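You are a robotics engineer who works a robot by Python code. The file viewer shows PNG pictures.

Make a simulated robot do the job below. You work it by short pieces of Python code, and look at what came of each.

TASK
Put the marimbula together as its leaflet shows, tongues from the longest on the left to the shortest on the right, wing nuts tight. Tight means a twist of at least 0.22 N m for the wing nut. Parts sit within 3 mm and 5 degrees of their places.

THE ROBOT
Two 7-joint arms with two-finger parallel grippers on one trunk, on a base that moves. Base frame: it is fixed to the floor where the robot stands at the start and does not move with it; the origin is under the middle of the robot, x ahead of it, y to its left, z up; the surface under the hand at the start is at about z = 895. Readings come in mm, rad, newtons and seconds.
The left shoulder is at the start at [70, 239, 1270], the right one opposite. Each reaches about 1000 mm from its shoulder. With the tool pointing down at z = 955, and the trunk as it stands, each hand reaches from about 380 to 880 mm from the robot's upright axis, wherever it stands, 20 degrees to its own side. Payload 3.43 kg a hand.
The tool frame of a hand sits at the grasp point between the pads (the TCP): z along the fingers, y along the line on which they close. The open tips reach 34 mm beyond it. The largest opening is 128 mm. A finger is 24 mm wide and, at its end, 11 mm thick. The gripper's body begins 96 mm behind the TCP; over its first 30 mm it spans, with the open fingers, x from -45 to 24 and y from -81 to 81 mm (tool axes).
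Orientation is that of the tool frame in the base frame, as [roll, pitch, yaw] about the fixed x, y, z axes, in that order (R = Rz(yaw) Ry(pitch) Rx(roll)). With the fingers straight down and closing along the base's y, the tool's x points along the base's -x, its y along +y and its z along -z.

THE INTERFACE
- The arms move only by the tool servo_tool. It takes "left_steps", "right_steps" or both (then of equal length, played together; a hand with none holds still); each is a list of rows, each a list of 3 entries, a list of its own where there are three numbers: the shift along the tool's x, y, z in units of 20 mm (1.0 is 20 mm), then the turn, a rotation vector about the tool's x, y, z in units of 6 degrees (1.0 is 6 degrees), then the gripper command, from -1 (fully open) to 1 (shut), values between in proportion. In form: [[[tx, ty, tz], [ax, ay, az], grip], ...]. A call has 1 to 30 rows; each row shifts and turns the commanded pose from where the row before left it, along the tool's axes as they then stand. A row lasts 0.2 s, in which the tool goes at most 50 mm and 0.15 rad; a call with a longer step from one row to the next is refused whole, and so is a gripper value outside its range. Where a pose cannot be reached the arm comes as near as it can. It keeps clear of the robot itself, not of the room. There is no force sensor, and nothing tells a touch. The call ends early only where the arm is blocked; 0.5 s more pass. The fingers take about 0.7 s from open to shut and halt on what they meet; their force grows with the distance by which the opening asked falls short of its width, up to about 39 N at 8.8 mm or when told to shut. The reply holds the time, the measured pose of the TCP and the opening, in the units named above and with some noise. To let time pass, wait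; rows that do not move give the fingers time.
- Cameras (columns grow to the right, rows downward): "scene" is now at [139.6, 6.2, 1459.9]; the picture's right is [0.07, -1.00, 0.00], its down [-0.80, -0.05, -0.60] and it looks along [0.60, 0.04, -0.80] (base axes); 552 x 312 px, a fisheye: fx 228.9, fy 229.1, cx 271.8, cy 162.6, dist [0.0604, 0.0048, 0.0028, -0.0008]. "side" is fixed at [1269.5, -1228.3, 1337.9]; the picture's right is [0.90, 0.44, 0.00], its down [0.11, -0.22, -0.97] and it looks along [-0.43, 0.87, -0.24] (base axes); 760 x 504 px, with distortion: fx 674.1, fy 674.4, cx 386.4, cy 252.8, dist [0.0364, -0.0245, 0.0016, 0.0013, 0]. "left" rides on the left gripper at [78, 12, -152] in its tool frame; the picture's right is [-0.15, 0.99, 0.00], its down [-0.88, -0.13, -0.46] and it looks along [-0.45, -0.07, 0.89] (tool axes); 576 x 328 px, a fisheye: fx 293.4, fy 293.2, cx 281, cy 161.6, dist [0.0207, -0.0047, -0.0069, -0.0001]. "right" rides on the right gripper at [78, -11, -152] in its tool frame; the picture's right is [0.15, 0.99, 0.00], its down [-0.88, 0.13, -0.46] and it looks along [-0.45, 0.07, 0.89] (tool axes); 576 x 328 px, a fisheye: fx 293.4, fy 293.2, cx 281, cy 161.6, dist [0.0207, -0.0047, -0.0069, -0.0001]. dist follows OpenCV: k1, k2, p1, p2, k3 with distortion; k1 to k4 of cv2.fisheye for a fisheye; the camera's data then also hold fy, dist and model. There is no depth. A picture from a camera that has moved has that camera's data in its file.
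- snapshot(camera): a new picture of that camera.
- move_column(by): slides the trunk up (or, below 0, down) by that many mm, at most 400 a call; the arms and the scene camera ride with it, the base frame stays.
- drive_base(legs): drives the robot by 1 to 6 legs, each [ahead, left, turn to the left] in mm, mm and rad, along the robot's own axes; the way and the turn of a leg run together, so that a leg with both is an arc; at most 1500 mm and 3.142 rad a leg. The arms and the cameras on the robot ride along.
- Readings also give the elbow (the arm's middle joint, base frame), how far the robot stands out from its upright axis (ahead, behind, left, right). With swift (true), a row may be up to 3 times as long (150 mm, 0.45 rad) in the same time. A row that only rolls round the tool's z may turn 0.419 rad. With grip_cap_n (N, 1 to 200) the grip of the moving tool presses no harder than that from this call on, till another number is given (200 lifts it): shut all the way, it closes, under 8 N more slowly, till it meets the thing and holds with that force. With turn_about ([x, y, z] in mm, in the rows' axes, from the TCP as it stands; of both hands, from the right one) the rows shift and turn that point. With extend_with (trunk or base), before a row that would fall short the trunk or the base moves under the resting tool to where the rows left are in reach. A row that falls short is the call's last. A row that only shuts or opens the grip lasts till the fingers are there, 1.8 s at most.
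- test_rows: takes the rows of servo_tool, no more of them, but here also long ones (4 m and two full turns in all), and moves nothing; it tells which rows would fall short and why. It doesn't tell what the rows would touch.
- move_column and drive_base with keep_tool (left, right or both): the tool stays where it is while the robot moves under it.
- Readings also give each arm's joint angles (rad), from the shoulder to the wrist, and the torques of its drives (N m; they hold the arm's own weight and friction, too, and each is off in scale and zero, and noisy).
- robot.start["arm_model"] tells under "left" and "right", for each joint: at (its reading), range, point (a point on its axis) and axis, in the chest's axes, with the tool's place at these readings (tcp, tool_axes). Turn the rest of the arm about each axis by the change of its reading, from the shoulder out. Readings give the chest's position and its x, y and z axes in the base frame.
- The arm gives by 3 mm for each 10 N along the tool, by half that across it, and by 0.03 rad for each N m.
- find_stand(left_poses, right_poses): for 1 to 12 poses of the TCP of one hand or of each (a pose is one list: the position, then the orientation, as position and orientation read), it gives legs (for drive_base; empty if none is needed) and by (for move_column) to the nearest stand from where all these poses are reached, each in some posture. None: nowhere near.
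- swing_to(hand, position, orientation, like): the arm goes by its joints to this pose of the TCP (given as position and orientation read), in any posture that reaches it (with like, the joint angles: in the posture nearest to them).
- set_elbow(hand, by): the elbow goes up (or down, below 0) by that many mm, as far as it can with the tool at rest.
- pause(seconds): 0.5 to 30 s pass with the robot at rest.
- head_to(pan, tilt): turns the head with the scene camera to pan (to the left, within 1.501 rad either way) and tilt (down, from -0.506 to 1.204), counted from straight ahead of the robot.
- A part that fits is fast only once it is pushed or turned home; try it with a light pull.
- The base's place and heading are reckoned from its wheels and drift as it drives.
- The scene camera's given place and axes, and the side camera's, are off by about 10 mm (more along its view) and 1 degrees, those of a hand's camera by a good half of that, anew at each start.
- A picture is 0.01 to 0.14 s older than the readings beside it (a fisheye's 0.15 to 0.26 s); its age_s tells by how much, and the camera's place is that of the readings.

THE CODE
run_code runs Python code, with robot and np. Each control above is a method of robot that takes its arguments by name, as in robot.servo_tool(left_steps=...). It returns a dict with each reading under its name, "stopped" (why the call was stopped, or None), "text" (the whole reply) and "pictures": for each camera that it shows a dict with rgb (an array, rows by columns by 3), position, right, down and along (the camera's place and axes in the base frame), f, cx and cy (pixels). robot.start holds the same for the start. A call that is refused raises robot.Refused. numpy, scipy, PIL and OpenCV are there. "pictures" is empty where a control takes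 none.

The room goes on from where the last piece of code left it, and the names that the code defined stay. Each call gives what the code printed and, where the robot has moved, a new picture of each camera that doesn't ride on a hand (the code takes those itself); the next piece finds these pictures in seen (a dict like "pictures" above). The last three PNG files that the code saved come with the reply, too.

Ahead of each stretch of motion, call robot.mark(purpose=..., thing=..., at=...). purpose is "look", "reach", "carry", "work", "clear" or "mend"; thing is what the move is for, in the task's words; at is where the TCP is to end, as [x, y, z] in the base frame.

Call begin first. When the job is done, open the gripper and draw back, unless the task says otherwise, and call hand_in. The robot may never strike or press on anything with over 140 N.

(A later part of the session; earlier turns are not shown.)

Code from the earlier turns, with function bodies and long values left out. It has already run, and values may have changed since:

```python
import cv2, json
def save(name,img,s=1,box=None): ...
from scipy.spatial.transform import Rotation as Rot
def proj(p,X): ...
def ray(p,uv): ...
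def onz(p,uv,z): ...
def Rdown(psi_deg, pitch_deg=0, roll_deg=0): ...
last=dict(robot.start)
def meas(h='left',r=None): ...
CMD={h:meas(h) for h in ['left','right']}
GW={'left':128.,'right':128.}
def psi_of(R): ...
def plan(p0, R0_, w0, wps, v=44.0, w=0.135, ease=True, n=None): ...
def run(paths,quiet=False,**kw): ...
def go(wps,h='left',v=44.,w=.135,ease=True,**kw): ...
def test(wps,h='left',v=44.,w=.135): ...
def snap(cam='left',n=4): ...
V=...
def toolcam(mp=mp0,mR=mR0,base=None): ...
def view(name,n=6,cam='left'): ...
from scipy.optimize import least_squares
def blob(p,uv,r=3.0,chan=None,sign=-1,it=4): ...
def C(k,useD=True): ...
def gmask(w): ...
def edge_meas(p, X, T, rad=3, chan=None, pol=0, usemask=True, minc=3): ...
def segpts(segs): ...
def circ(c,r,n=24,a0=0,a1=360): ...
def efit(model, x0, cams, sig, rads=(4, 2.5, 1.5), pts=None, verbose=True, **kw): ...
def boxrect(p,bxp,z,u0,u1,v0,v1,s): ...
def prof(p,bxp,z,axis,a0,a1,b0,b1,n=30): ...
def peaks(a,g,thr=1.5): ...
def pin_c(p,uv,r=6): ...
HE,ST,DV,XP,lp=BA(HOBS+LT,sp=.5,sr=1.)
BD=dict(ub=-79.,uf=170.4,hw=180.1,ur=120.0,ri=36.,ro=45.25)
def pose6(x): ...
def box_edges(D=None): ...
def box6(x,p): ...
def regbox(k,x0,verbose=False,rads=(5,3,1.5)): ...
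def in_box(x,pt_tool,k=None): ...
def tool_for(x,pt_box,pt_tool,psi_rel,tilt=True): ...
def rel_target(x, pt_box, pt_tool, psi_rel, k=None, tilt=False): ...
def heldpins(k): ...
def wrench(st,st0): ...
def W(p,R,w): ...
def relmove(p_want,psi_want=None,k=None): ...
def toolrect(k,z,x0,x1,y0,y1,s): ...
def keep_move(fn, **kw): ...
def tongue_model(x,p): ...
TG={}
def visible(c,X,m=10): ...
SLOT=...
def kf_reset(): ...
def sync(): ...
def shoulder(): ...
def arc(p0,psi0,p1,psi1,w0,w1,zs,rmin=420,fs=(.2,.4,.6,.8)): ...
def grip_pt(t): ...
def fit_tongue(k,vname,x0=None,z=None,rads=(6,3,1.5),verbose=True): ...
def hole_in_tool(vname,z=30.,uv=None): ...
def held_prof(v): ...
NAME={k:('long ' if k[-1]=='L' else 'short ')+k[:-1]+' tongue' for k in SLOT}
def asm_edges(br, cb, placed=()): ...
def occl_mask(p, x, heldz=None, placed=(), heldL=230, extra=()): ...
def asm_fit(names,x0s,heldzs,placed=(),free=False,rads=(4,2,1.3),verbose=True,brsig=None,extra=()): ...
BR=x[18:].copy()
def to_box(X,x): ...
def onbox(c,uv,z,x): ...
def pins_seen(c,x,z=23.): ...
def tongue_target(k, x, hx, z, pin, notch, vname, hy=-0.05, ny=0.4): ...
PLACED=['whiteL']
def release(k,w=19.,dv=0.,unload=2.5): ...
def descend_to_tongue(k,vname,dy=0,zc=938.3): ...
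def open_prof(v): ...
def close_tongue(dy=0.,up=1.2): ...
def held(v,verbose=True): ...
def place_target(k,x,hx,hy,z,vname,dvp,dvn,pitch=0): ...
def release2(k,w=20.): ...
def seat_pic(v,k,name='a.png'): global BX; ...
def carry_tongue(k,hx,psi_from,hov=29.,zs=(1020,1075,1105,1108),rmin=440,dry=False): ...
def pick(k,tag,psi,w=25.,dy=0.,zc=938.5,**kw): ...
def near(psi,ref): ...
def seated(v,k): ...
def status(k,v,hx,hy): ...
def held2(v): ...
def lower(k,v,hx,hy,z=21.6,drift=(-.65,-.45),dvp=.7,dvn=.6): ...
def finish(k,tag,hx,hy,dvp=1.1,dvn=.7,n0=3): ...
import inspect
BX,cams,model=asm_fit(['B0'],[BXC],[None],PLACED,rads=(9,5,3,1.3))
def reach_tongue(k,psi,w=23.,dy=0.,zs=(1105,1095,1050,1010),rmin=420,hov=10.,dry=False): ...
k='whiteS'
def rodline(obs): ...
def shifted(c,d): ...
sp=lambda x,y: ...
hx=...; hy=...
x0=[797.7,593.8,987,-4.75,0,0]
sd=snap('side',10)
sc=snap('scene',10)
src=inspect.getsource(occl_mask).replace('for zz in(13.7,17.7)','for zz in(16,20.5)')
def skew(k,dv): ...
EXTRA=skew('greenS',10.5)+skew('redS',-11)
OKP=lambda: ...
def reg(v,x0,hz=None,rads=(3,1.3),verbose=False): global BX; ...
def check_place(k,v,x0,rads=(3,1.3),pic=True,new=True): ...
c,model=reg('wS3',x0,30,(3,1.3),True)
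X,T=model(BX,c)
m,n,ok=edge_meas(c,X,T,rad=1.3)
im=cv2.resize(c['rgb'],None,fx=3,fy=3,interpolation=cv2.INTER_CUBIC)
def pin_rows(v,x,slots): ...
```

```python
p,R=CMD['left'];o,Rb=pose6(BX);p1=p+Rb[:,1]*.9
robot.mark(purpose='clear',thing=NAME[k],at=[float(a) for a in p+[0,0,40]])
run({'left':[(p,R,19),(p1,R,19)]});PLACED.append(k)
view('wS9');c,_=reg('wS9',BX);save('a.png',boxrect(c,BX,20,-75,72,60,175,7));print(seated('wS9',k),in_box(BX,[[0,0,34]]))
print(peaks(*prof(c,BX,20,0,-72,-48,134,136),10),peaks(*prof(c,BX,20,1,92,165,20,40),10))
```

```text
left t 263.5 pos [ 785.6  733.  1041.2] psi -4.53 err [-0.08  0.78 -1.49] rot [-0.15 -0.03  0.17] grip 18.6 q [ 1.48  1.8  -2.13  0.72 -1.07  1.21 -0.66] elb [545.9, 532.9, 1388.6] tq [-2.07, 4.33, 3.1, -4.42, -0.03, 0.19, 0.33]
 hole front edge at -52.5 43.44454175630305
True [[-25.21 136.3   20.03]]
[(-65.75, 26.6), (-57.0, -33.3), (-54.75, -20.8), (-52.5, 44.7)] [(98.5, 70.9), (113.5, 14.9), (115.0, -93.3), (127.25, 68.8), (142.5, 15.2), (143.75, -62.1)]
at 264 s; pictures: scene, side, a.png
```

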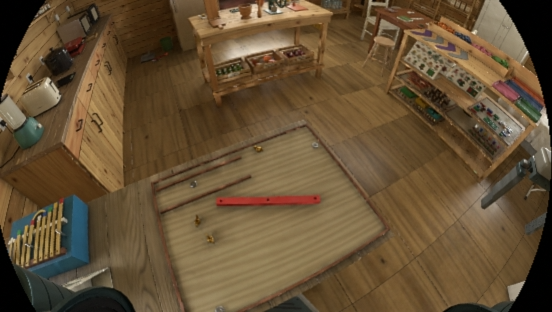

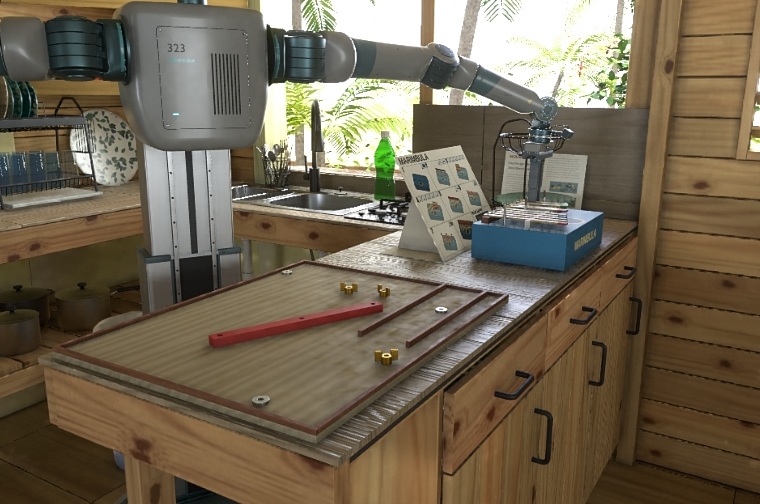

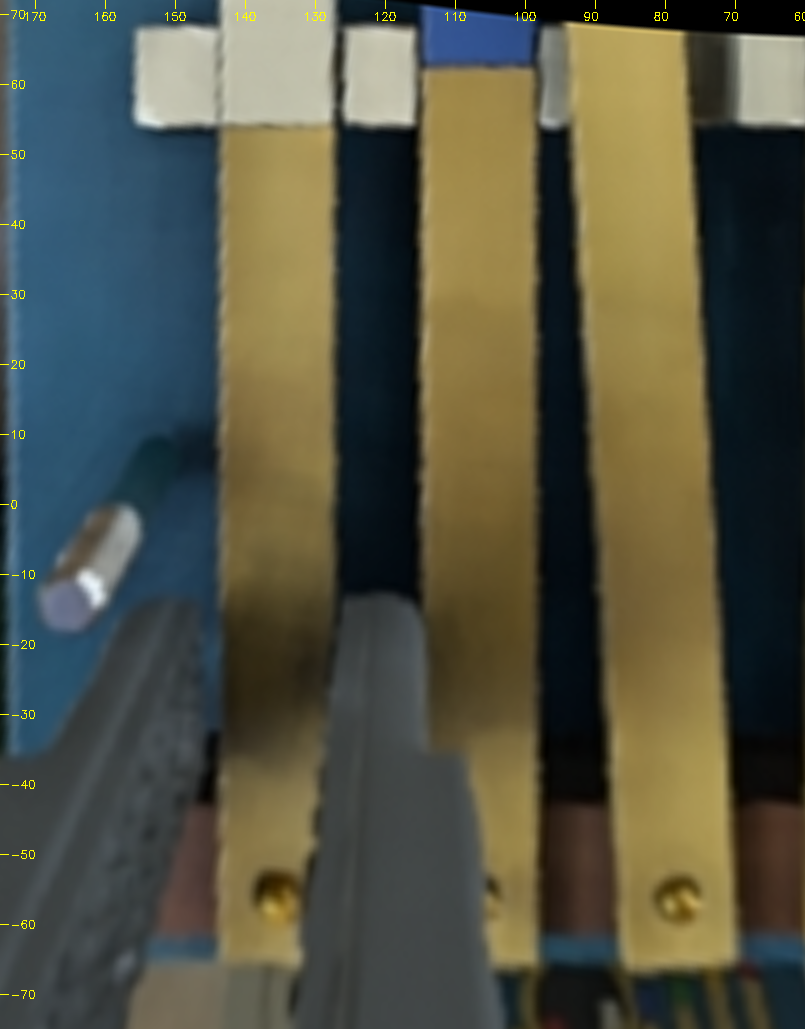

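```python
p,R=CMD['left'];o,Rb=pose6([*BX[:4],0,0]);Rt=Rb@Rdown(0)
tgt=lambda u,v,z:o+Rb@np.array([u,v,z])+[0,0,34]
wps=[(p+[0,0,12],R,19),(p+[0,0,40],R,19),(tgt(15,100,68),Rt,55),(tgt(76,52,52),Rt,108),(tgt(78,50.7,42),Rt,108)]
path=plan(p,R,19,wps,v=30);path=path[:-1]+[(tgt(78,50.7,h),Rt,108) for h in (40,34,31,30)]
test(wps)
robot.mark(purpose='mend',thing='short green and short red tongues',at=[float(a) for a in tgt(78,50.7,22)])
run({'left':path});sync()
view('m0');EXTRA=skew('greenS',7)+skew('redS',-10);c,_=reg('m0',BX,None,(4,2,1.3),True);print(in_box(BX,[[0,0,34],[0,-54,34],[0,54,34]]))
save('a.png',V['m0']['rgb'],2);save('b.png',boxrect(c,BX,22,-30,135,-40,160,5))
```

```text
6 every row is in reach
left t 266.1 pos [ 879.1  638.2 1048.8] psi -4.76 err [-0.57 -0.6  -2.15] rot [-0.27 -0.09  0.23] grip 107.4 q [ 1.35  1.7  -1.9   0.87 -1.17  1.18 -0.41] elb [583.8, 512.0, 1398.1] tq [2.38, 8.37, 4.16, -3.92, 0.05, -0.07, 0.31]
fit [797.95 593.84 986.94  -4.95   2.6    7.24] 
 sd [0.04 0.08 0.09 0.03 0.57 0.95] med [(184, 0.19)]
[[ 76.89  51.11  28.29]
 [ 76.71 105.11  27.9 ]
 [ 77.07  -2.89  28.68]]
at 266 s; pictures: scene, side, a.png, b.png
```

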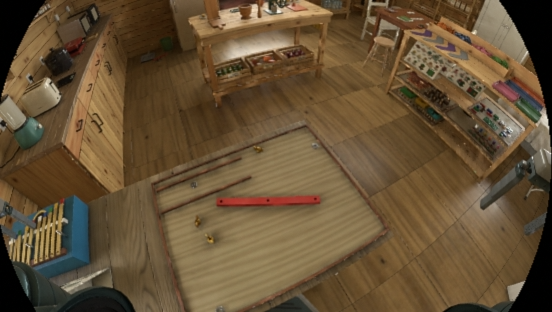

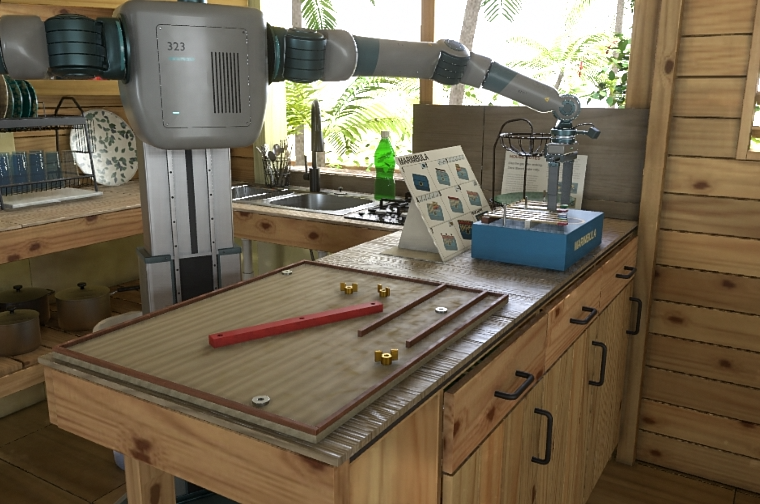

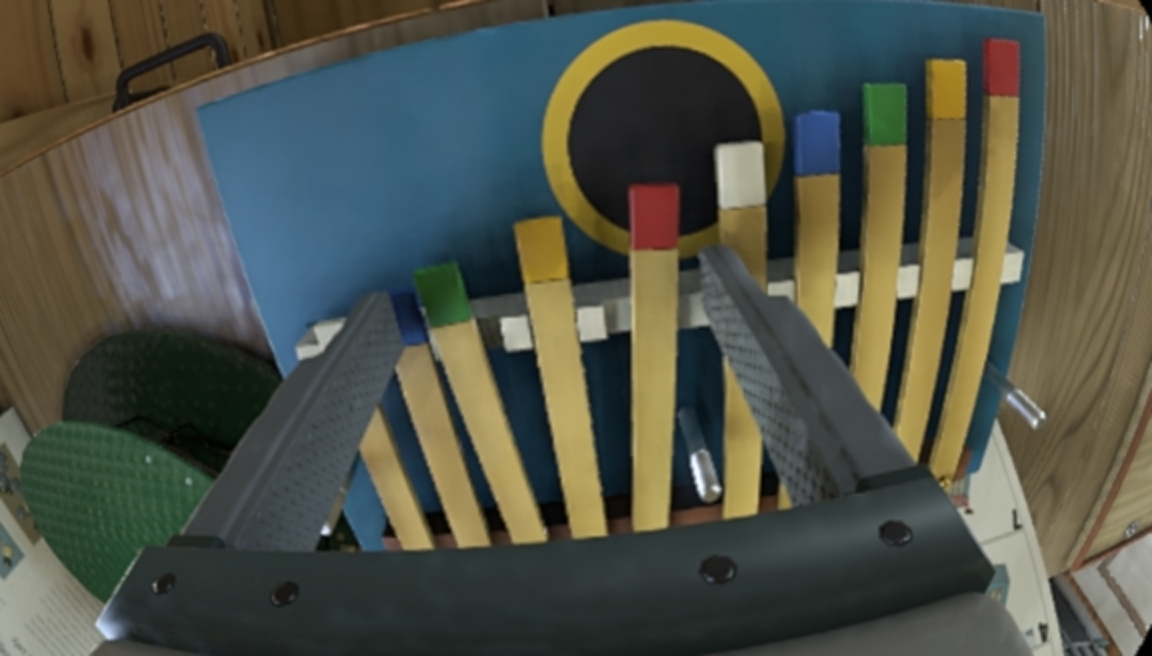

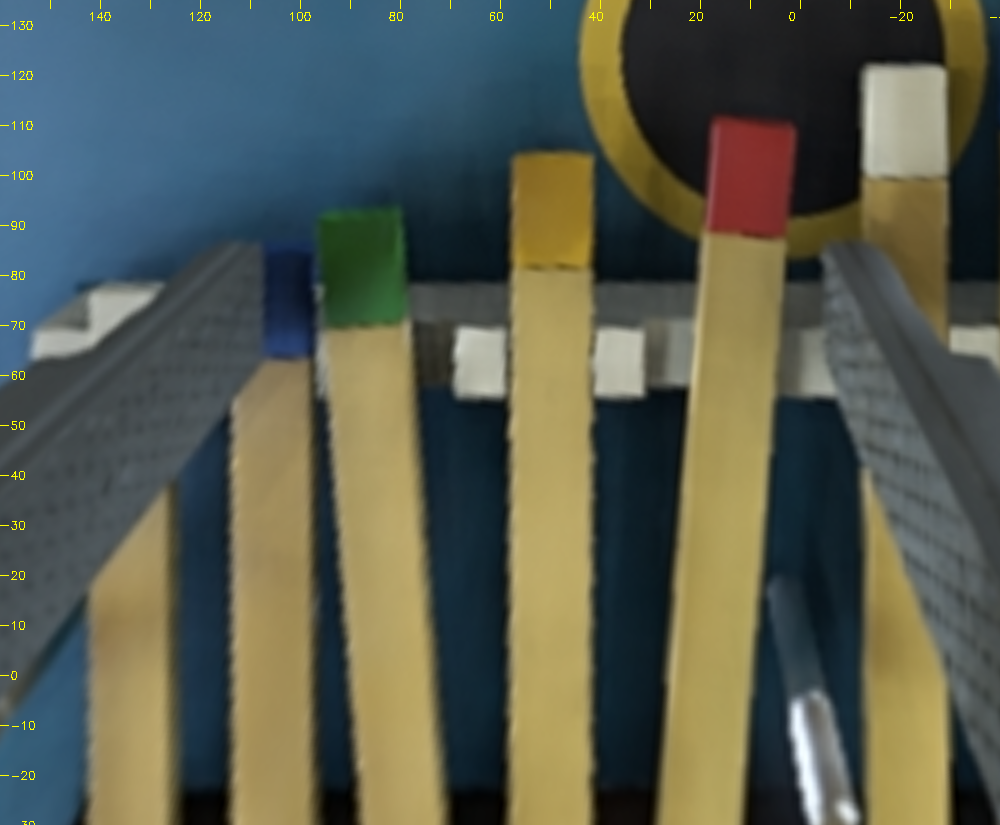

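```python
p,R=CMD['left'];pm,Rm=meas();dz=5.8
run({'left':[(p-[0,0,dz*a],R,108) for a in (.4,.8,1)]})
view('m1');c,_=reg('m1',BX,None,(2,1.3),True);print(in_box(BX,[[0,0,34],[0,-54,34],[0,54,34]]),wrench(last,V['m0']['state']))
save('a.png',V['m1']['rgb'],2)
```

```text
left t 267.0 pos [ 879.4  638.2 1044.8] psi -4.76 err [-0.07 -0.56  0.12] rot [-0.24 -0.08  0.22] grip 107.4 q [ 1.34  1.69 -1.92  0.85 -1.15  1.17 -0.42] elb [591.9, 508.3, 1400.1] tq [2.24, 8.73, 3.44, -4.2, -0.02, -0.08, 0.37]
fit [796.86 593.73 988.51  -4.94   2.87   6.71] 
 sd [0.04 0.08 0.1  0.03 0.58 1.01] med [(183, 0.19)]
[[ 78.32  51.32  22.67]
 [ 78.15 105.32  22.27]
 [ 78.49  -2.68  23.08]] [-0.18  1.23 -2.   -0.19 -0.02  0.06]
at 267 s; pictures: scene, side, a.png
```

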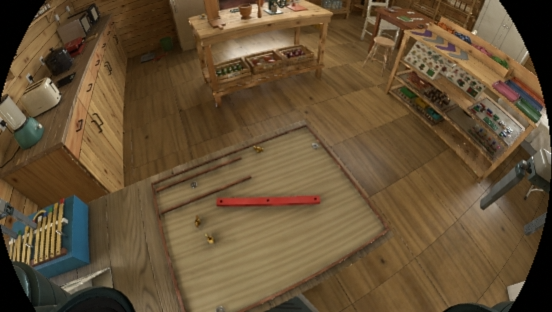

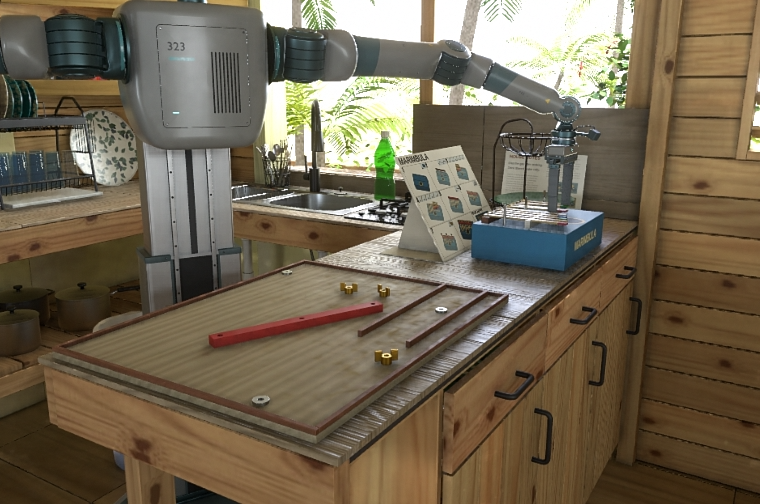

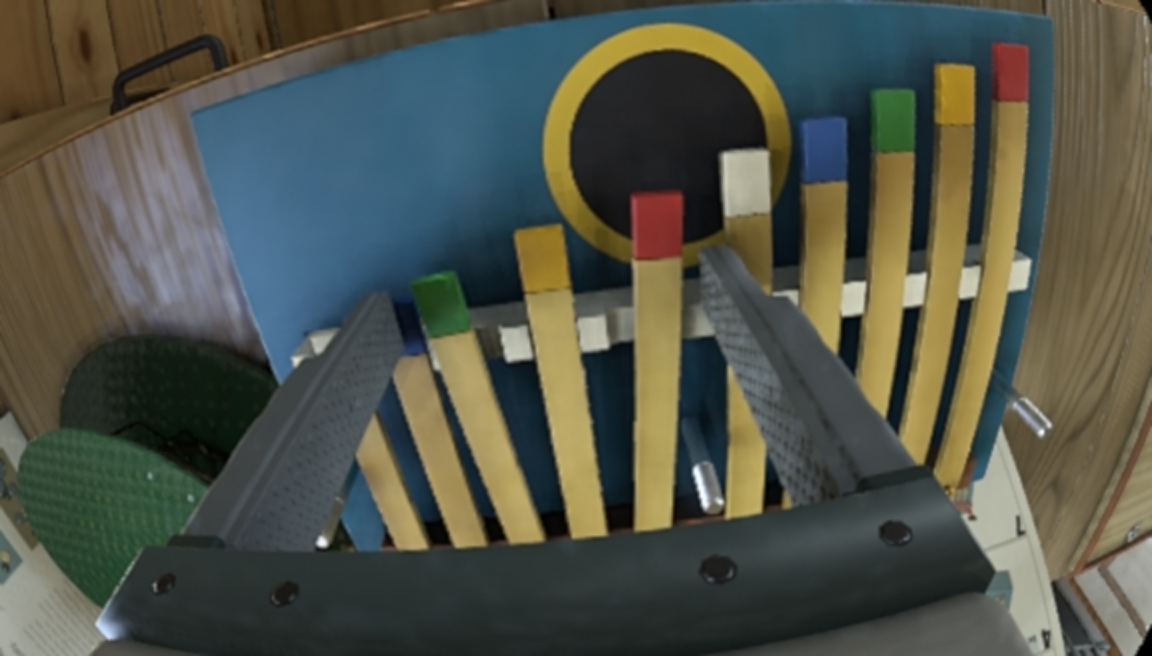

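```python
p,R=CMD['left']
run({'left':[(p,R,w) for w in (100,94,89,84.5,80,76,72)]})
view('m2');EXTRA=[];c,_=reg('m2',BX,None,(2,1.3),True);print(in_box(BX,[[0,0,34]]),wrench(last,V['m1']['state']))
save('a.png',V['m2']['rgb'],2);save('b.png',boxrect(c,BX,20,-30,135,-40,160,5))
```

```text
left t 269.5 pos [ 879.4  638.1 1043.9] psi -4.76 err [-0.07 -0.66 -0.78] rot [-0.12 -0.03  0.22] grip 71.7 q [ 1.34  1.7  -1.91  0.86 -1.15  1.17 -0.42] elb [588.0, 510.3, 1399.0] tq [3.22, 9.77, 3.3, -3.13, 0.17, -0.16, 0.24]
fit [797.5  593.91 987.56  -4.93   0.9    0.61] 
 sd [0.04 0.08 0.09 0.03 0.54 0.89] med [(191, 0.2)]
[[77.82 50.99 22.34]] [-1.5  -1.75 -1.16  0.17 -0.51 -0.13]
at 269 s; pictures: scene, side, a.png, b.png
```

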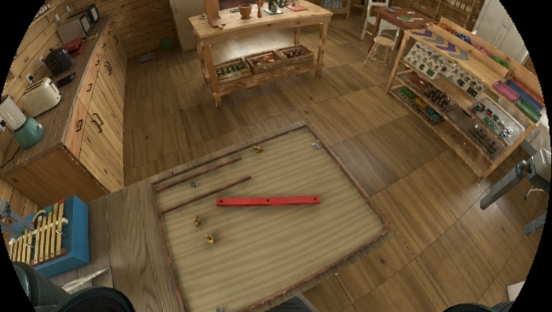

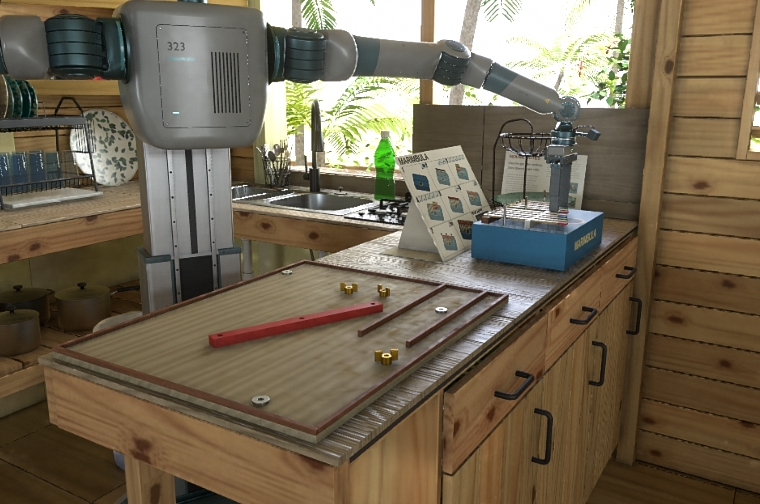

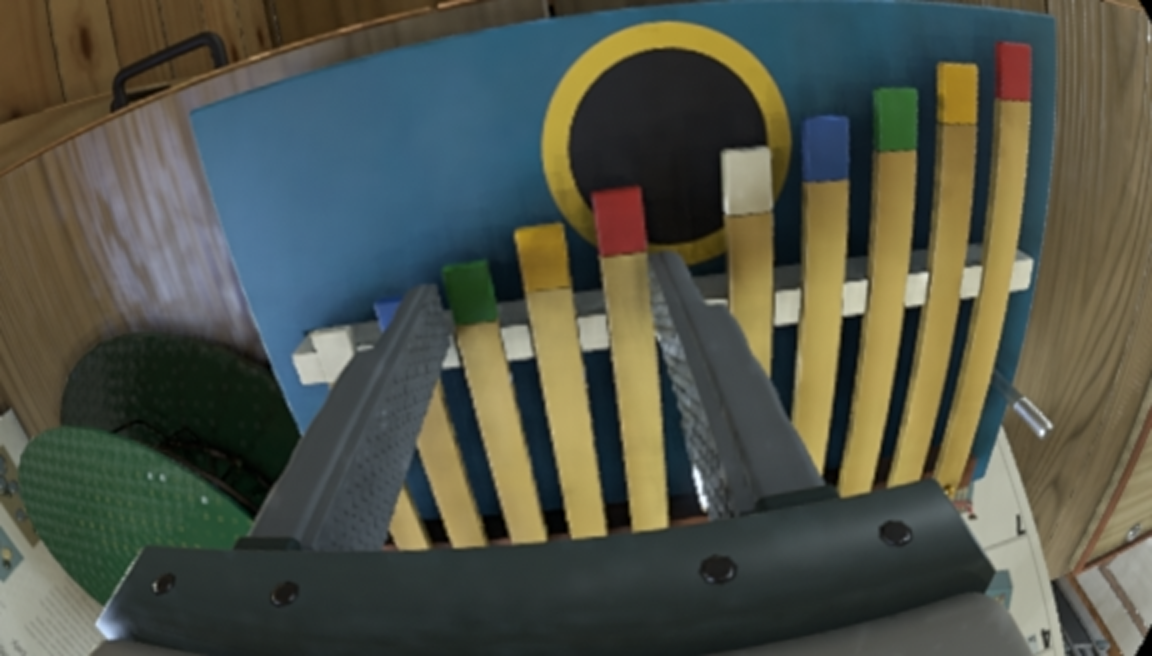

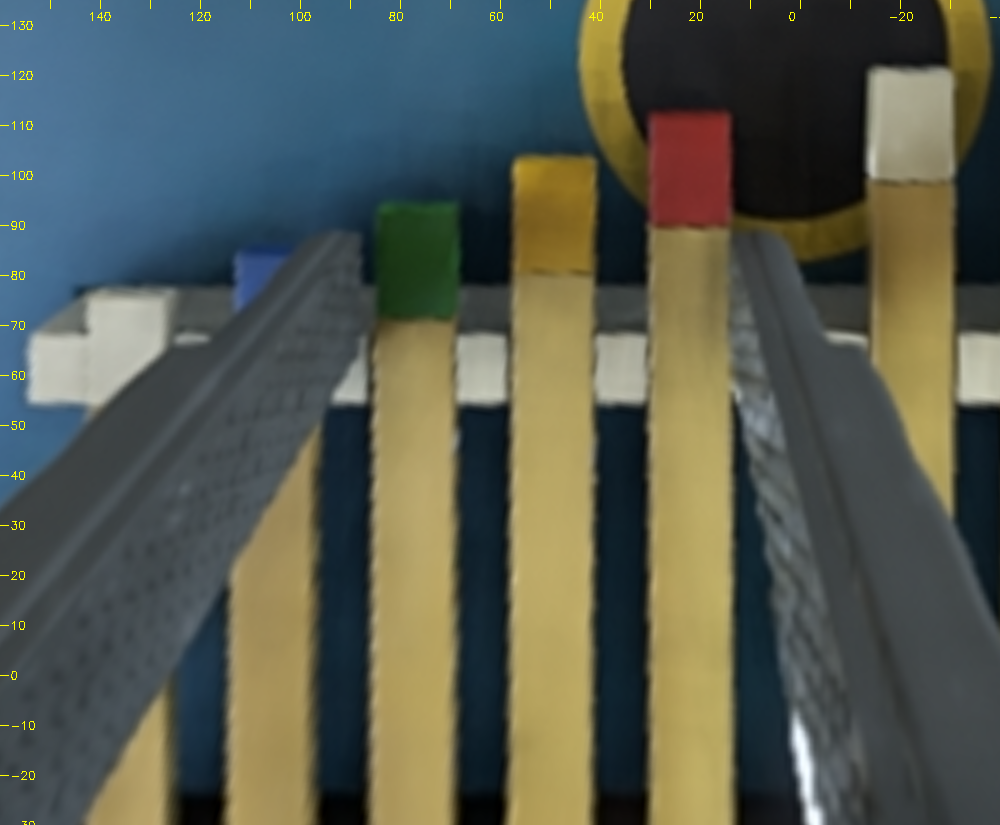

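```python
def reach_to(g,psi,w,thing,psi0=None,zs=(1105,1095,1055,1020),rmin=440,lift=1090,w0=None,hs=(18,9,3,0),over=32,fs=(.18,.4,.62,.84),dry=False,at=None):
    p,R=CMD['left'];psi0=psi_of(R) if psi0 is None else psi0;Rt=Rdown(psi);g=np.array(g,float);w0=GW['left'] if w0 is None else w0
    up=p.copy();up[2]=max(p[2],lift);top=g+[0,0,over];a=arc(p,psi0,top,psi,w0,w,zs,rmin=rmin,fs=fs);a[-1]=(a[-1][0],Rdown(psi+(psi0-psi)*.1),w)
    wps=([(p+[0,0,min(20,(up[2]-p[2])/2)],R,w0),(up,R,w0)] if up[2]-p[2]>8 else [])+a+[(top,Rt,w),(g+[0,0,hs[0]+2],Rt,w)]
    path=plan(p,R,w0,wps);path=path[:-1]+[(g+[0,0,h],Rt,w) for h in hs]
    t=test(wps+[(g-[0,0,10],Rt,w)])
    if dry or 'every row' not in t['text']: print([np.round(w_[0]) for w_ in wps]);return False
    if w0!=GW['left']: path=[(p,R,w0)]+path
    robot.mark(purpose='reach',thing=thing,at=[float(a_) for a_ in (g if at is None else at)])
    run({'left':path});sync();return True
BAR=np.array([612.7,-247.8]);
if reach_to([*BAR,957],-118.92,42,'red pressure bar',w0=77,at=[*BAR,944]):
    view('br0');save('a.png',V['br0']['rgb'],2)
    c=C('br0');h=blob(c,proj(c,[*BAR,921.5])[0],9,it=3);h=blob(c,h,7);print(h,onz(c,h,921.5));save('b.png',toolrect('br0',35.5,-125,100,-40,40,6))
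sc=snap('scene',10);save('c.png',cv2.resize(sc['rgb'][190:290,0:100],None,fx=9,fy=9,interpolation=cv2.INTER_CUBIC))
```

```text
26 every row is in reach
left t 276.7 pos [ 611.7 -248.   954.2] psi -118.72 err [-1.  -0.2 -2.8] rot [-0.2  -0.13  0.2 ] grip 41.7 q [ 1.23  0.42 -1.74  1.91 -1.98  1.4   0.07] elb [766.4, 47.9, 1263.1] tq [22.81, 1.81, 6.29, 1.51, -0.06, -0.25, 0.21]
[269.46 152.19] [ 613.96 -247.9   921.5 ]
at 277 s; pictures: scene, side, a.png, b.png, c.png
```

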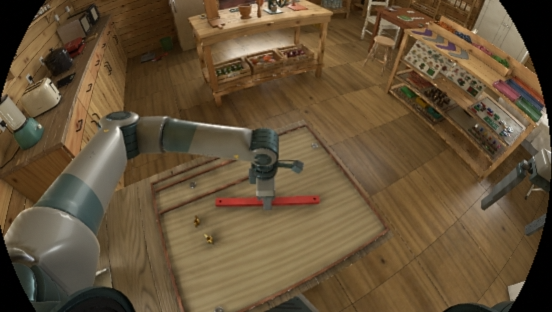

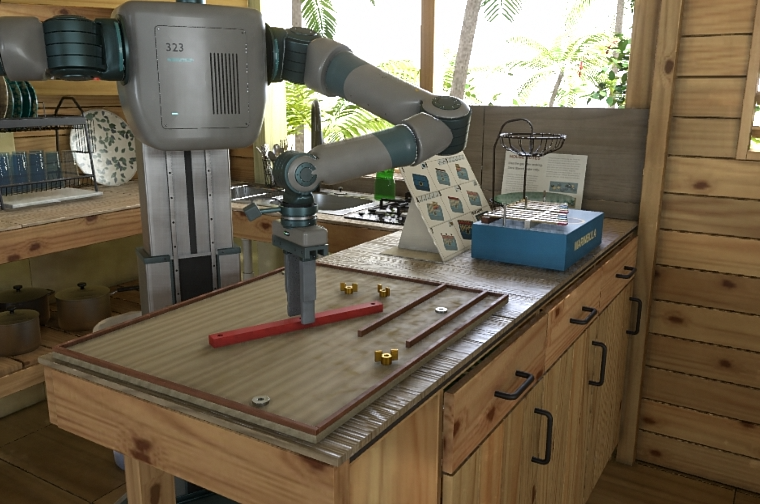

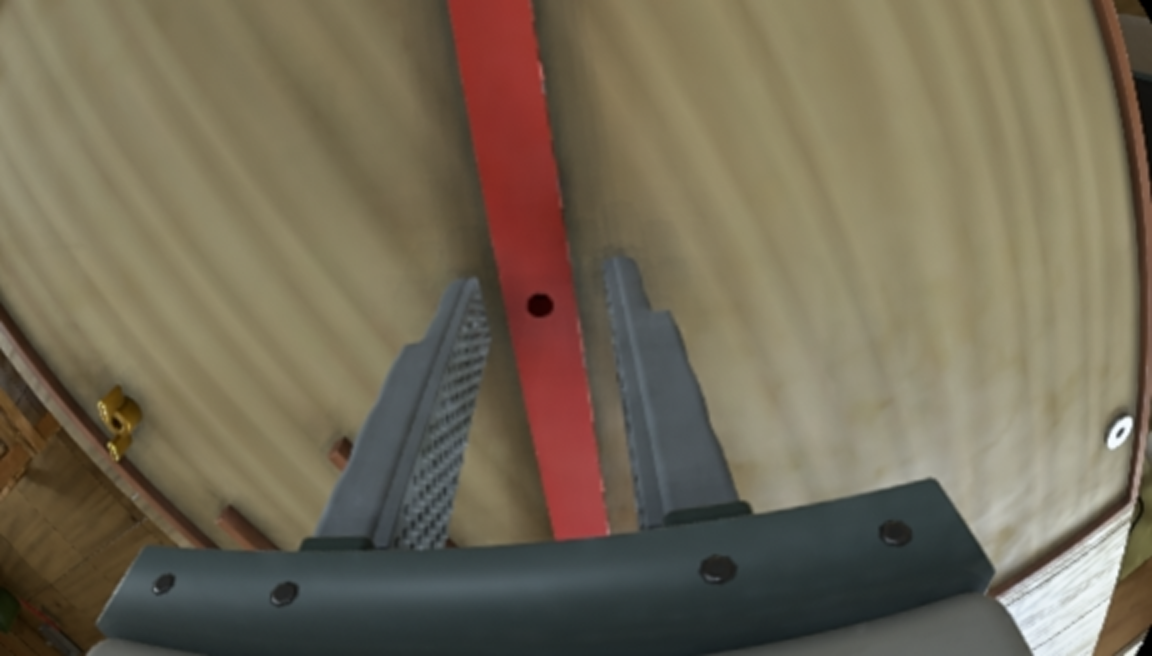

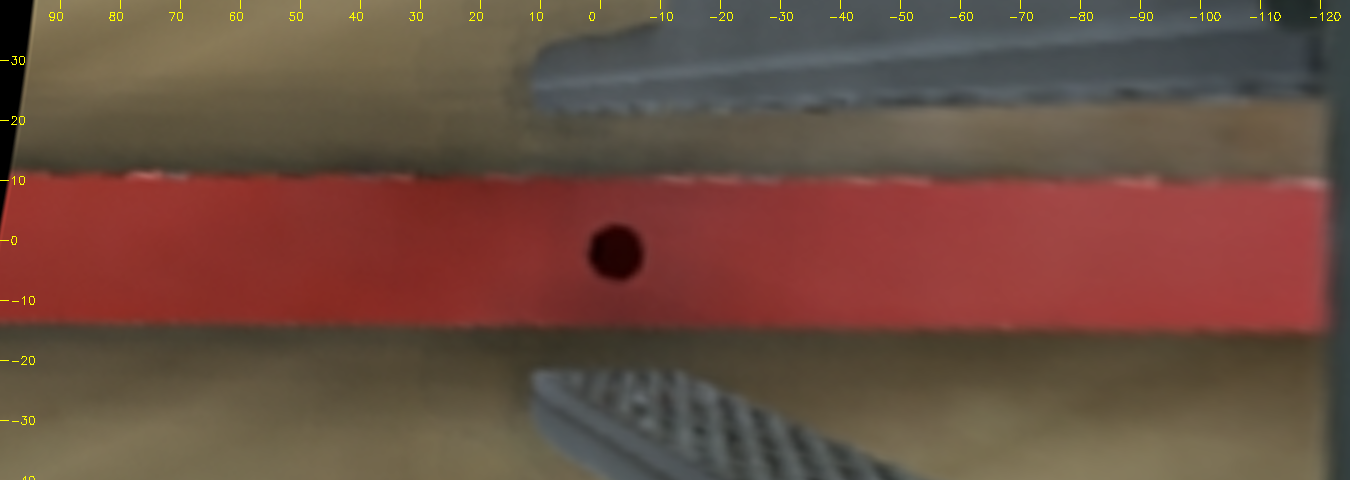

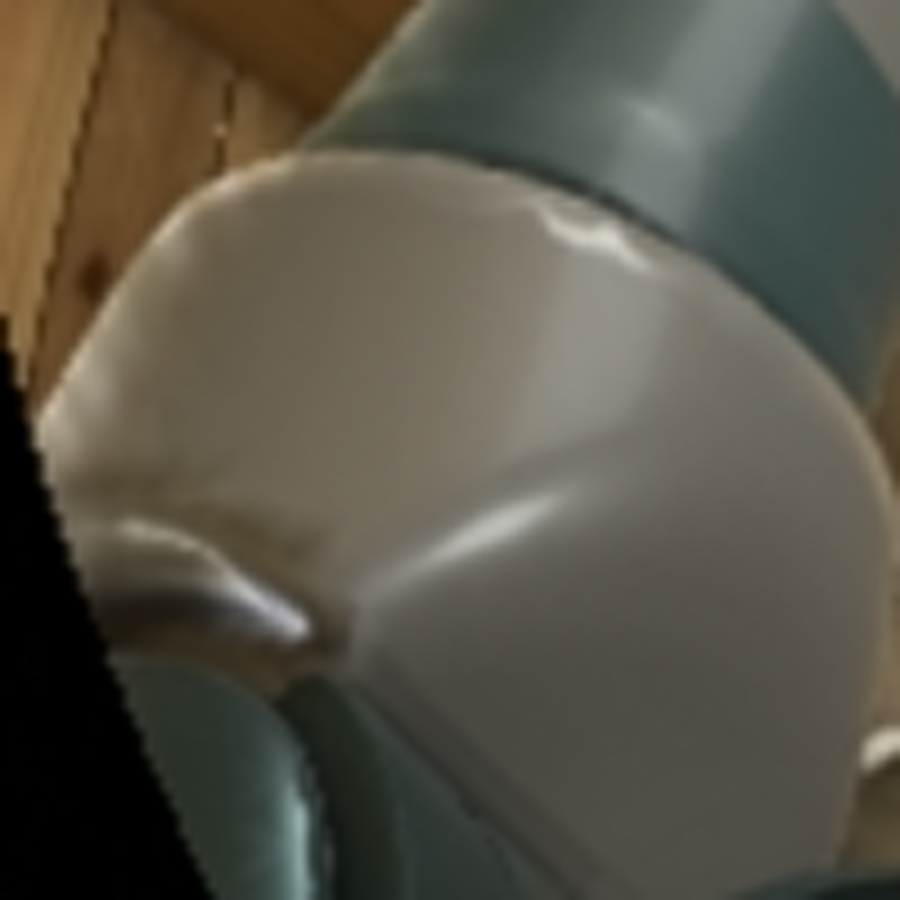

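```python
def bar_in_tool(v,z,xs=((75,90),(45,60),(20,32),(-40,-25),(-75,-60),(-115,-100)),verbose=True):
    tc=toolcam(HE['p'],HE['R'],V[v]);X=[];out=[]
    for sg in(-1,1):
        xx=np.arange(-116,92,4.);P_=np.c_[xx,xx*0+sg*12+YB,xx*0+z];m,n,ok=edge_meas(tc,P_,np.tile([1.,0,0],(len(xx),1)),rad=4,chan=(1,-1,0),usemask=False)
        rr=ray(tc,m);Q=tc['position']+rr*((z-tc['position'][2])/rr[:,2])[:,None]
        if V[v]['state']['left_grip_width']<30: ok&=((xx>16)|((xx<-22)&(sg<0)))
        f=least_squares(lambda a:a[0]+a[1]*Q[ok,0]-Q[ok,1],[sg*12,0],loss='cauchy',f_scale=.2);out.append([f.x[0],np.degrees(f.x[1]),ok.sum(),np.median(np.abs(f.fun))])
    out=np.array(out)
    if verbose: print(out)
    return out
YB=-2
o_=bar_in_tool('br0',32.7);tc=toolcam(HE['p'],HE['R'],V['br0']);H=onz(tc,h,32.7);print(H)
pm,Rm=meas();g=pm+Rm@np.array([H[0],o_[:,0].mean(),0]);g[2]=943.4
p,Rc=relmove(g,psi_of(Rm)-o_[:,1].mean(),'br0');p0=CMD['left'][0];p[2]=942.5;print(p-p0)
run({'left':[(np.r_[p[:2],p0[2]+(p[2]-p0[2])*a],Rc,w) for a,w in((.3,40),(.7,36),(1,32))]+[(p,Rc,0)]*2})
view('br1');YB=0;bar_in_tool('br1',22);save('b.png',toolrect('br1',22,-125,100,-40,40,6));print(wrench(last,V['br0']['state']))
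```

```text
[[-13.81   0.4   52.     0.04]
 [ 10.61   0.34  52.     0.1 ]]
[-1.24 -1.82 32.7 ]
[  2.     0.32 -14.11]
left t 278.3 pos [ 614.6 -247.8  943.3] psi -119.18 err [-0.   -0.28  0.8 ] rot [ 0.12 -0.01  0.11] grip 23.5 q [ 1.21  0.42 -1.75  1.89 -1.99  1.38  0.05] elb [763.5, 50.2, 1256.7] tq [22.82, 1.24, 6.4, 1.87, 0.02, -0.13, 0.35]
[[-12.36  -0.02  40.     0.04]
 [ 12.38   0.03  18.     0.06]]
[-1.15  0.28  0.98  0.06 -0.28  0.14]
at 278 s; pictures: scene, side, b.png
```

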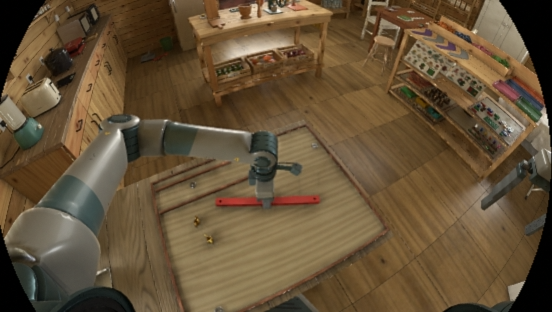

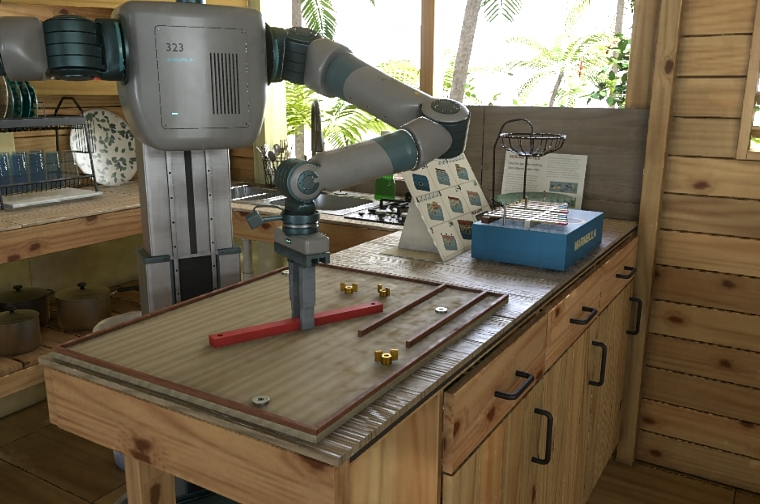

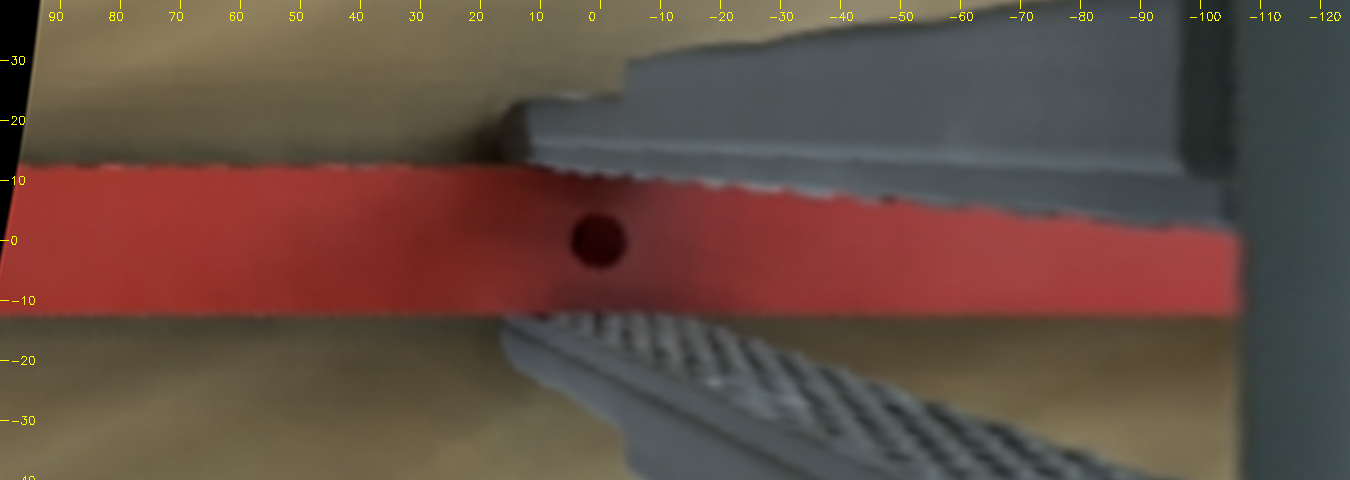

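```python
def barmodel(x,p):
    # x: hole x,y,yaw,floor z per view ; shared: h,w,endlen
    i=p['i'];hx_,hy_,yaw,zf=x[4*i:4*i+4];h_,w_,e_=x[-3:];Rz=Rot.from_euler('z',yaw,degrees=True).as_matrix();o=np.array([hx_,hy_,zf]);cb=p['cbl']
    S=[((-e_,sg*w_/2,h_),(130,sg*w_/2,h_),30) for sg in(-1,1)]+[((-e_,-w_/2,h_),(-e_,w_/2,h_),10)]
    if cb[0]<-25: S+=[((-e_,-w_/2,0),(-e_,w_/2,0),10)]
    sg=np.sign(cb[1]);S+=[((-e_,sg*w_/2,0),(130,sg*w_/2,0),30),((-e_,-sg*w_/2,0),(-e_,-sg*w_/2,h_),5),((-e_,sg*w_/2,0),(-e_,sg*w_/2,h_),5)]
    X,T=segpts(S);a,t=circ((0,0,h_),4.5,16);X=np.vstack([X,a]);T=np.vstack([T,t])
    return X@Rz.T+o,T@Rz.T
cams=[];x0=[]
for i,v in enumerate(['yS2','wS2','yS0','wS0']):
    c=C(v);c['i']=i;c['mask']=gmask(V[v]['state']['left_grip_width']);Rz=Rot.from_euler('z',61.1,degrees=True).as_matrix();c['cbl']=Rz.T@(c['position']-[538,-384,906]);cams.append(c)
    H=onz(c,blob(c,proj(c,[537.5,-384,922])[0],8,it=3),922);x0+=[H[0],H[1],61.1,906.8];print(v,c['cbl'],H,c['tcp'])
xb=efit(barmodel,x0+[15.5,24,14],cams,[3,3,1,.3,3,3,1,.3,3,3,1,1,3,3,1,1,3,1,3],rads=(4,2.5,1.5))
ims=[]
for c in cams[:2]:
    im=cv2.resize(c['rgb'],None,fx=6,fy=6,interpolation=cv2.INTER_CUBIC);uv=proj(c,barmodel(xb,c)[0])*6+2.5
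    for q in uv: cv2.circle(im,tuple(np.round(q).astype(int)),2,(0,255,255),-1)
    q=np.round(proj(c,[538,-384,915])[0]*6).astype(int);ims.append(im[q[1]-250:q[1]+250,max(0,q[0]-400):max(0,q[0]-400)+800])
save('a.png',np.hstack(ims))
```

```text
yS2 [-104.97 -122.78  185.29] [ 538.46 -384.73  922.  ] [ 514.5 -510.2  941. ]
wS2 [-98.94 143.01 185.37] [ 538.15 -384.34  922.  ] [ 430.3 -454.5  941.1]
yS0 [-103.22 -127.43  197.35] [ 537.64 -384.5   922.  ] [ 519.6 -510.7  953. ]
wS0 [-100.22  143.63  194.79] [ 534.78 -384.9   922.  ] [ 429.6 -454.4  950.4]
fit [ 538.5  -384.71   60.79  906.52  537.62 -384.34   60.88  906.86  537.63 -384.52   60.74  906.66  536.93 -384.73   61.07  904.22   15.58   24.11   16.05] 
 sd [0.14 0.33 0.05 0.39 0.27 0.08 0.05 0.28 0.18 0.4  0.04 0.51 0.55 0.09 0.05 0.62 0.06 0.06 0.08] med [(129, 0.07), (136, 0.14), (136, 0.08), (135, 0.15)]
at 278 s; pictures: a.png
```

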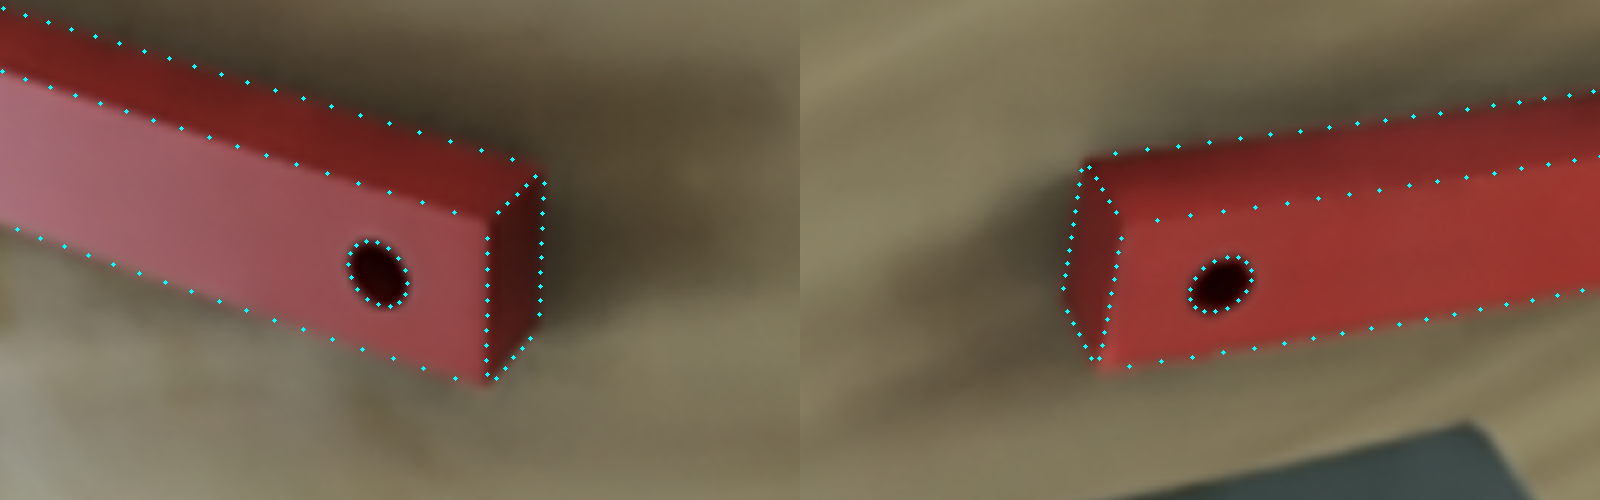

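```python
HB=np.array([.45,-.15,37.2])
BXC=[797.8,594.0,987.3,-4.8,0,0];o,Rb=pose6(BXC);Rt=Rb@Rdown(-90)
bt=lambda u,v,z:o+Rb@np.array([u,v,z])-Rt@HB
p,R=CMD['left'];pt=bt(-22,-40,66);top=bt(-36,-110,82)
a=arc(p,psi_of(R),top,-94.8,0,0,(1010,1065,1100),rmin=420,fs=(.2,.45,.72))
wps=[(p+[0,0,25],R,0)]+a+[(top,Rt,0),(pt,Rt,0)];print([np.round(w[0]) for w in wps])
t=test(wps)
if 'every row' in t['text']:
    robot.mark(purpose='carry',thing='red pressure bar',at=[float(a) for a in bt(.7,0,20)])
    go(wps,v=40);sync();view('br2');save('a.png',V['br2']['rgb'],2);bar_in_tool('br2',22);print(wrench(last,V['br0']['state']))
```

```text
[array([ 615., -248.,  968.]), array([ 692., -127., 1010.]), array([ 778.,   56., 1065.]), array([ 765.,  271., 1100.]), array([ 753.,  488., 1106.]), array([ 772.,  556., 1090.])]
23 every row is in reach
left t 284.6 pos [ 773.1  553.8 1088.3] psi -94.94 err [ 0.68 -2.64 -2.2 ] rot [ 0.16 -0.11 -0.14] grip 23.6 q [ 1.45  2.06 -1.75  1.61 -1.53  1.29 -1.52] elb [445.3, 560.1, 1416.4] tq [-3.35, 4.93, 8.71, -1.39, 0.05, -0.15, 0.49]
[[-12.3   -0.01  40.     0.1 ]
 [ 12.33   0.04  18.     0.13]]
[-6.02  7.26  4.95 -1.43 -1.04  0.29]
at 285 s; pictures: scene, side, a.png
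```

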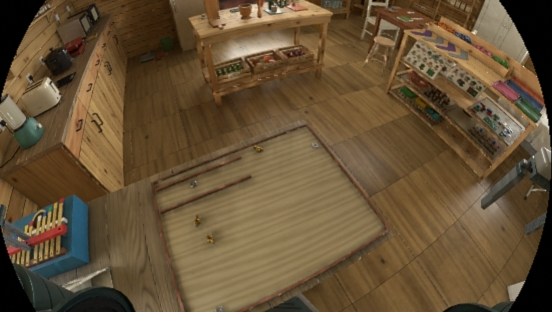

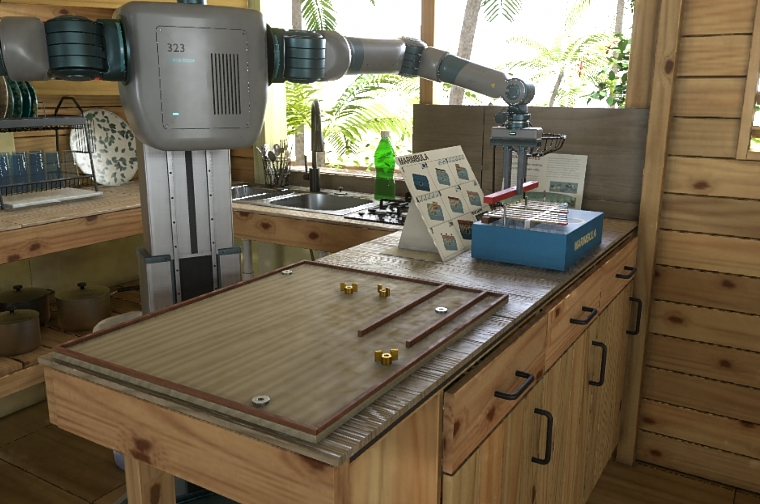

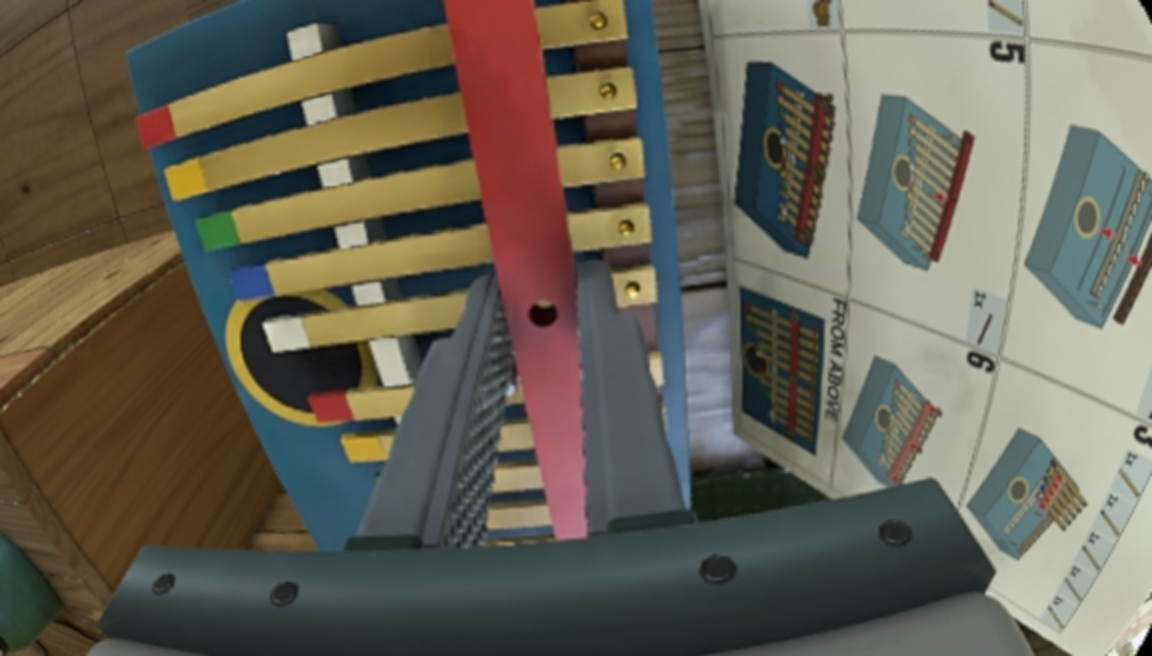

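```python
def stud_edges(u,v,zt,r,cb,z0=34):
    d=np.array([cb[0]-u,cb[1]-v]);L=np.linalg.norm(d);d/=L;n=np.array([-d[1],d[0]]);S=[]
    if L>25:
        for sg in(-1,1): q=np.array([u,v])+sg*n*r;S.append(((*q,z0),(*q,zt-1),8))
    a0=np.degrees(np.arctan2(d[1],d[0]));a,t=circ((u,v,zt),r,12,a0+95,a0+275)
    if S: X,T=segpts(S);return np.vstack([X,a]),np.vstack([T,t])
    return circ((u,v,zt),r,20)
REG={}
order=['redL','yellowL','greenL','blueL','whiteL']
for v,pl,hz,ex in [('B0',PLACED[:8],None,[]),('n0',PLACED[:8],None,[]),('yS3',PLACED[:8],30,[]),('wS3',[t for t in PLACED[:9] if t not in('greenS','redS')],30,skew('greenS',10.5)+skew('redS',-11)),('m0',[t for t in PLACED if t not in('greenS','redS')],None,skew('greenS',7)+skew('redS',-10)),('wL3',[],30,[]),('bL3',PLACED[:1],30,[]),('gL3',PLACED[:2],30,[]),('yL3',PLACED[:3],30,[]),('rL3',PLACED[:4],30,[]),('rS3',PLACED[:5],30,[]),('gS3',PLACED[:6],30,[]),('a0',[],None,[]),('wb4',[],None,[])]:
    x0=[797.7,594,987,-4.8,0,0] if V[v]['stand']==3 else [796.5,596.8,987,-4.65,0,0]
    x,cams,model=asm_fit([v],[x0],[hz],pl,rads=(5,3,1.3),verbose=False,extra=ex);REG[v]=x;c=C(v);c['mask']=gmask(V[v]['state']['left_grip_width']);o,R=pose6(x);cb=R.T@(c['position']-o)
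    s=''
    for vs in(-156,0,156):
        if visible(c,[o+R@np.array([.7+a,vs+b,54.4]) for a in(-4,4) for b in(-4,4)]).all() and abs(cb[1]-vs)<170:
            def m(y,p): X,T=stud_edges(y[0],y[1],54.4,y[2],cb);return X@R.T+o,T@R.T
            y=efit(m,[.7,vs+.5,3.9],[c],[3,3,.3],rads=(2.5,1.5),verbose=False);s+=' | %d: u %.2f dv %.2f r %.2f cam(%d,%d)'%(vs,y[0],y[1]-vs,y[2],cb[0],cb[1]-vs)
    print(v,'psi %.0f'%psi_of(c['Rt']),x,s)
```

```text
B0 psi -5 [797.56 591.98 989.15  -4.77   5.55   4.5 ]  | -156: u 1.26 dv 0.35 r 4.16 cam(73,91) | 0: u 1.20 dv 0.51 r 3.93 cam(73,-64)
n0 psi -5 [796.65 596.64 987.95  -4.66  -1.32   5.98]  | 0: u 0.30 dv -0.32 r 3.11 cam(60,89) | 156: u 0.72 dv 0.48 r 3.15 cam(60,-66)
Traceback (most recent call last):
  File "code111", line 17, in <module>
    y=efit(m,[.7,vs+.5,3.9],[c],[3,3,.3],rads=(2.5,1.5),verbose=False);s+=' | %d: u %.2f dv %.2f r %.2f cam(%d,%d)'%(vs,y[0],y[1]-vs,y[2],cb[0],cb[1]-vs)
  File "code20", line 59, in efit
    r=least_squares(f,x,loss='cauchy',f_scale=1.5,x_scale=np.minimum(sig,1));x=r.x
  File "code20", line 55, in f
    r=[((proj(p,model(x,p)[0])-m)*n).sum(1)[ok]/.3 for p,(m,n,ok) in zip(cams,M)]
         ~~~~~~~~~~~~~~~~~~~~~^~
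ValueError: operands could not be broadcast together with shapes (20,2) (28,2)
at 285 s; pictures: none, as the robot has not moved
```

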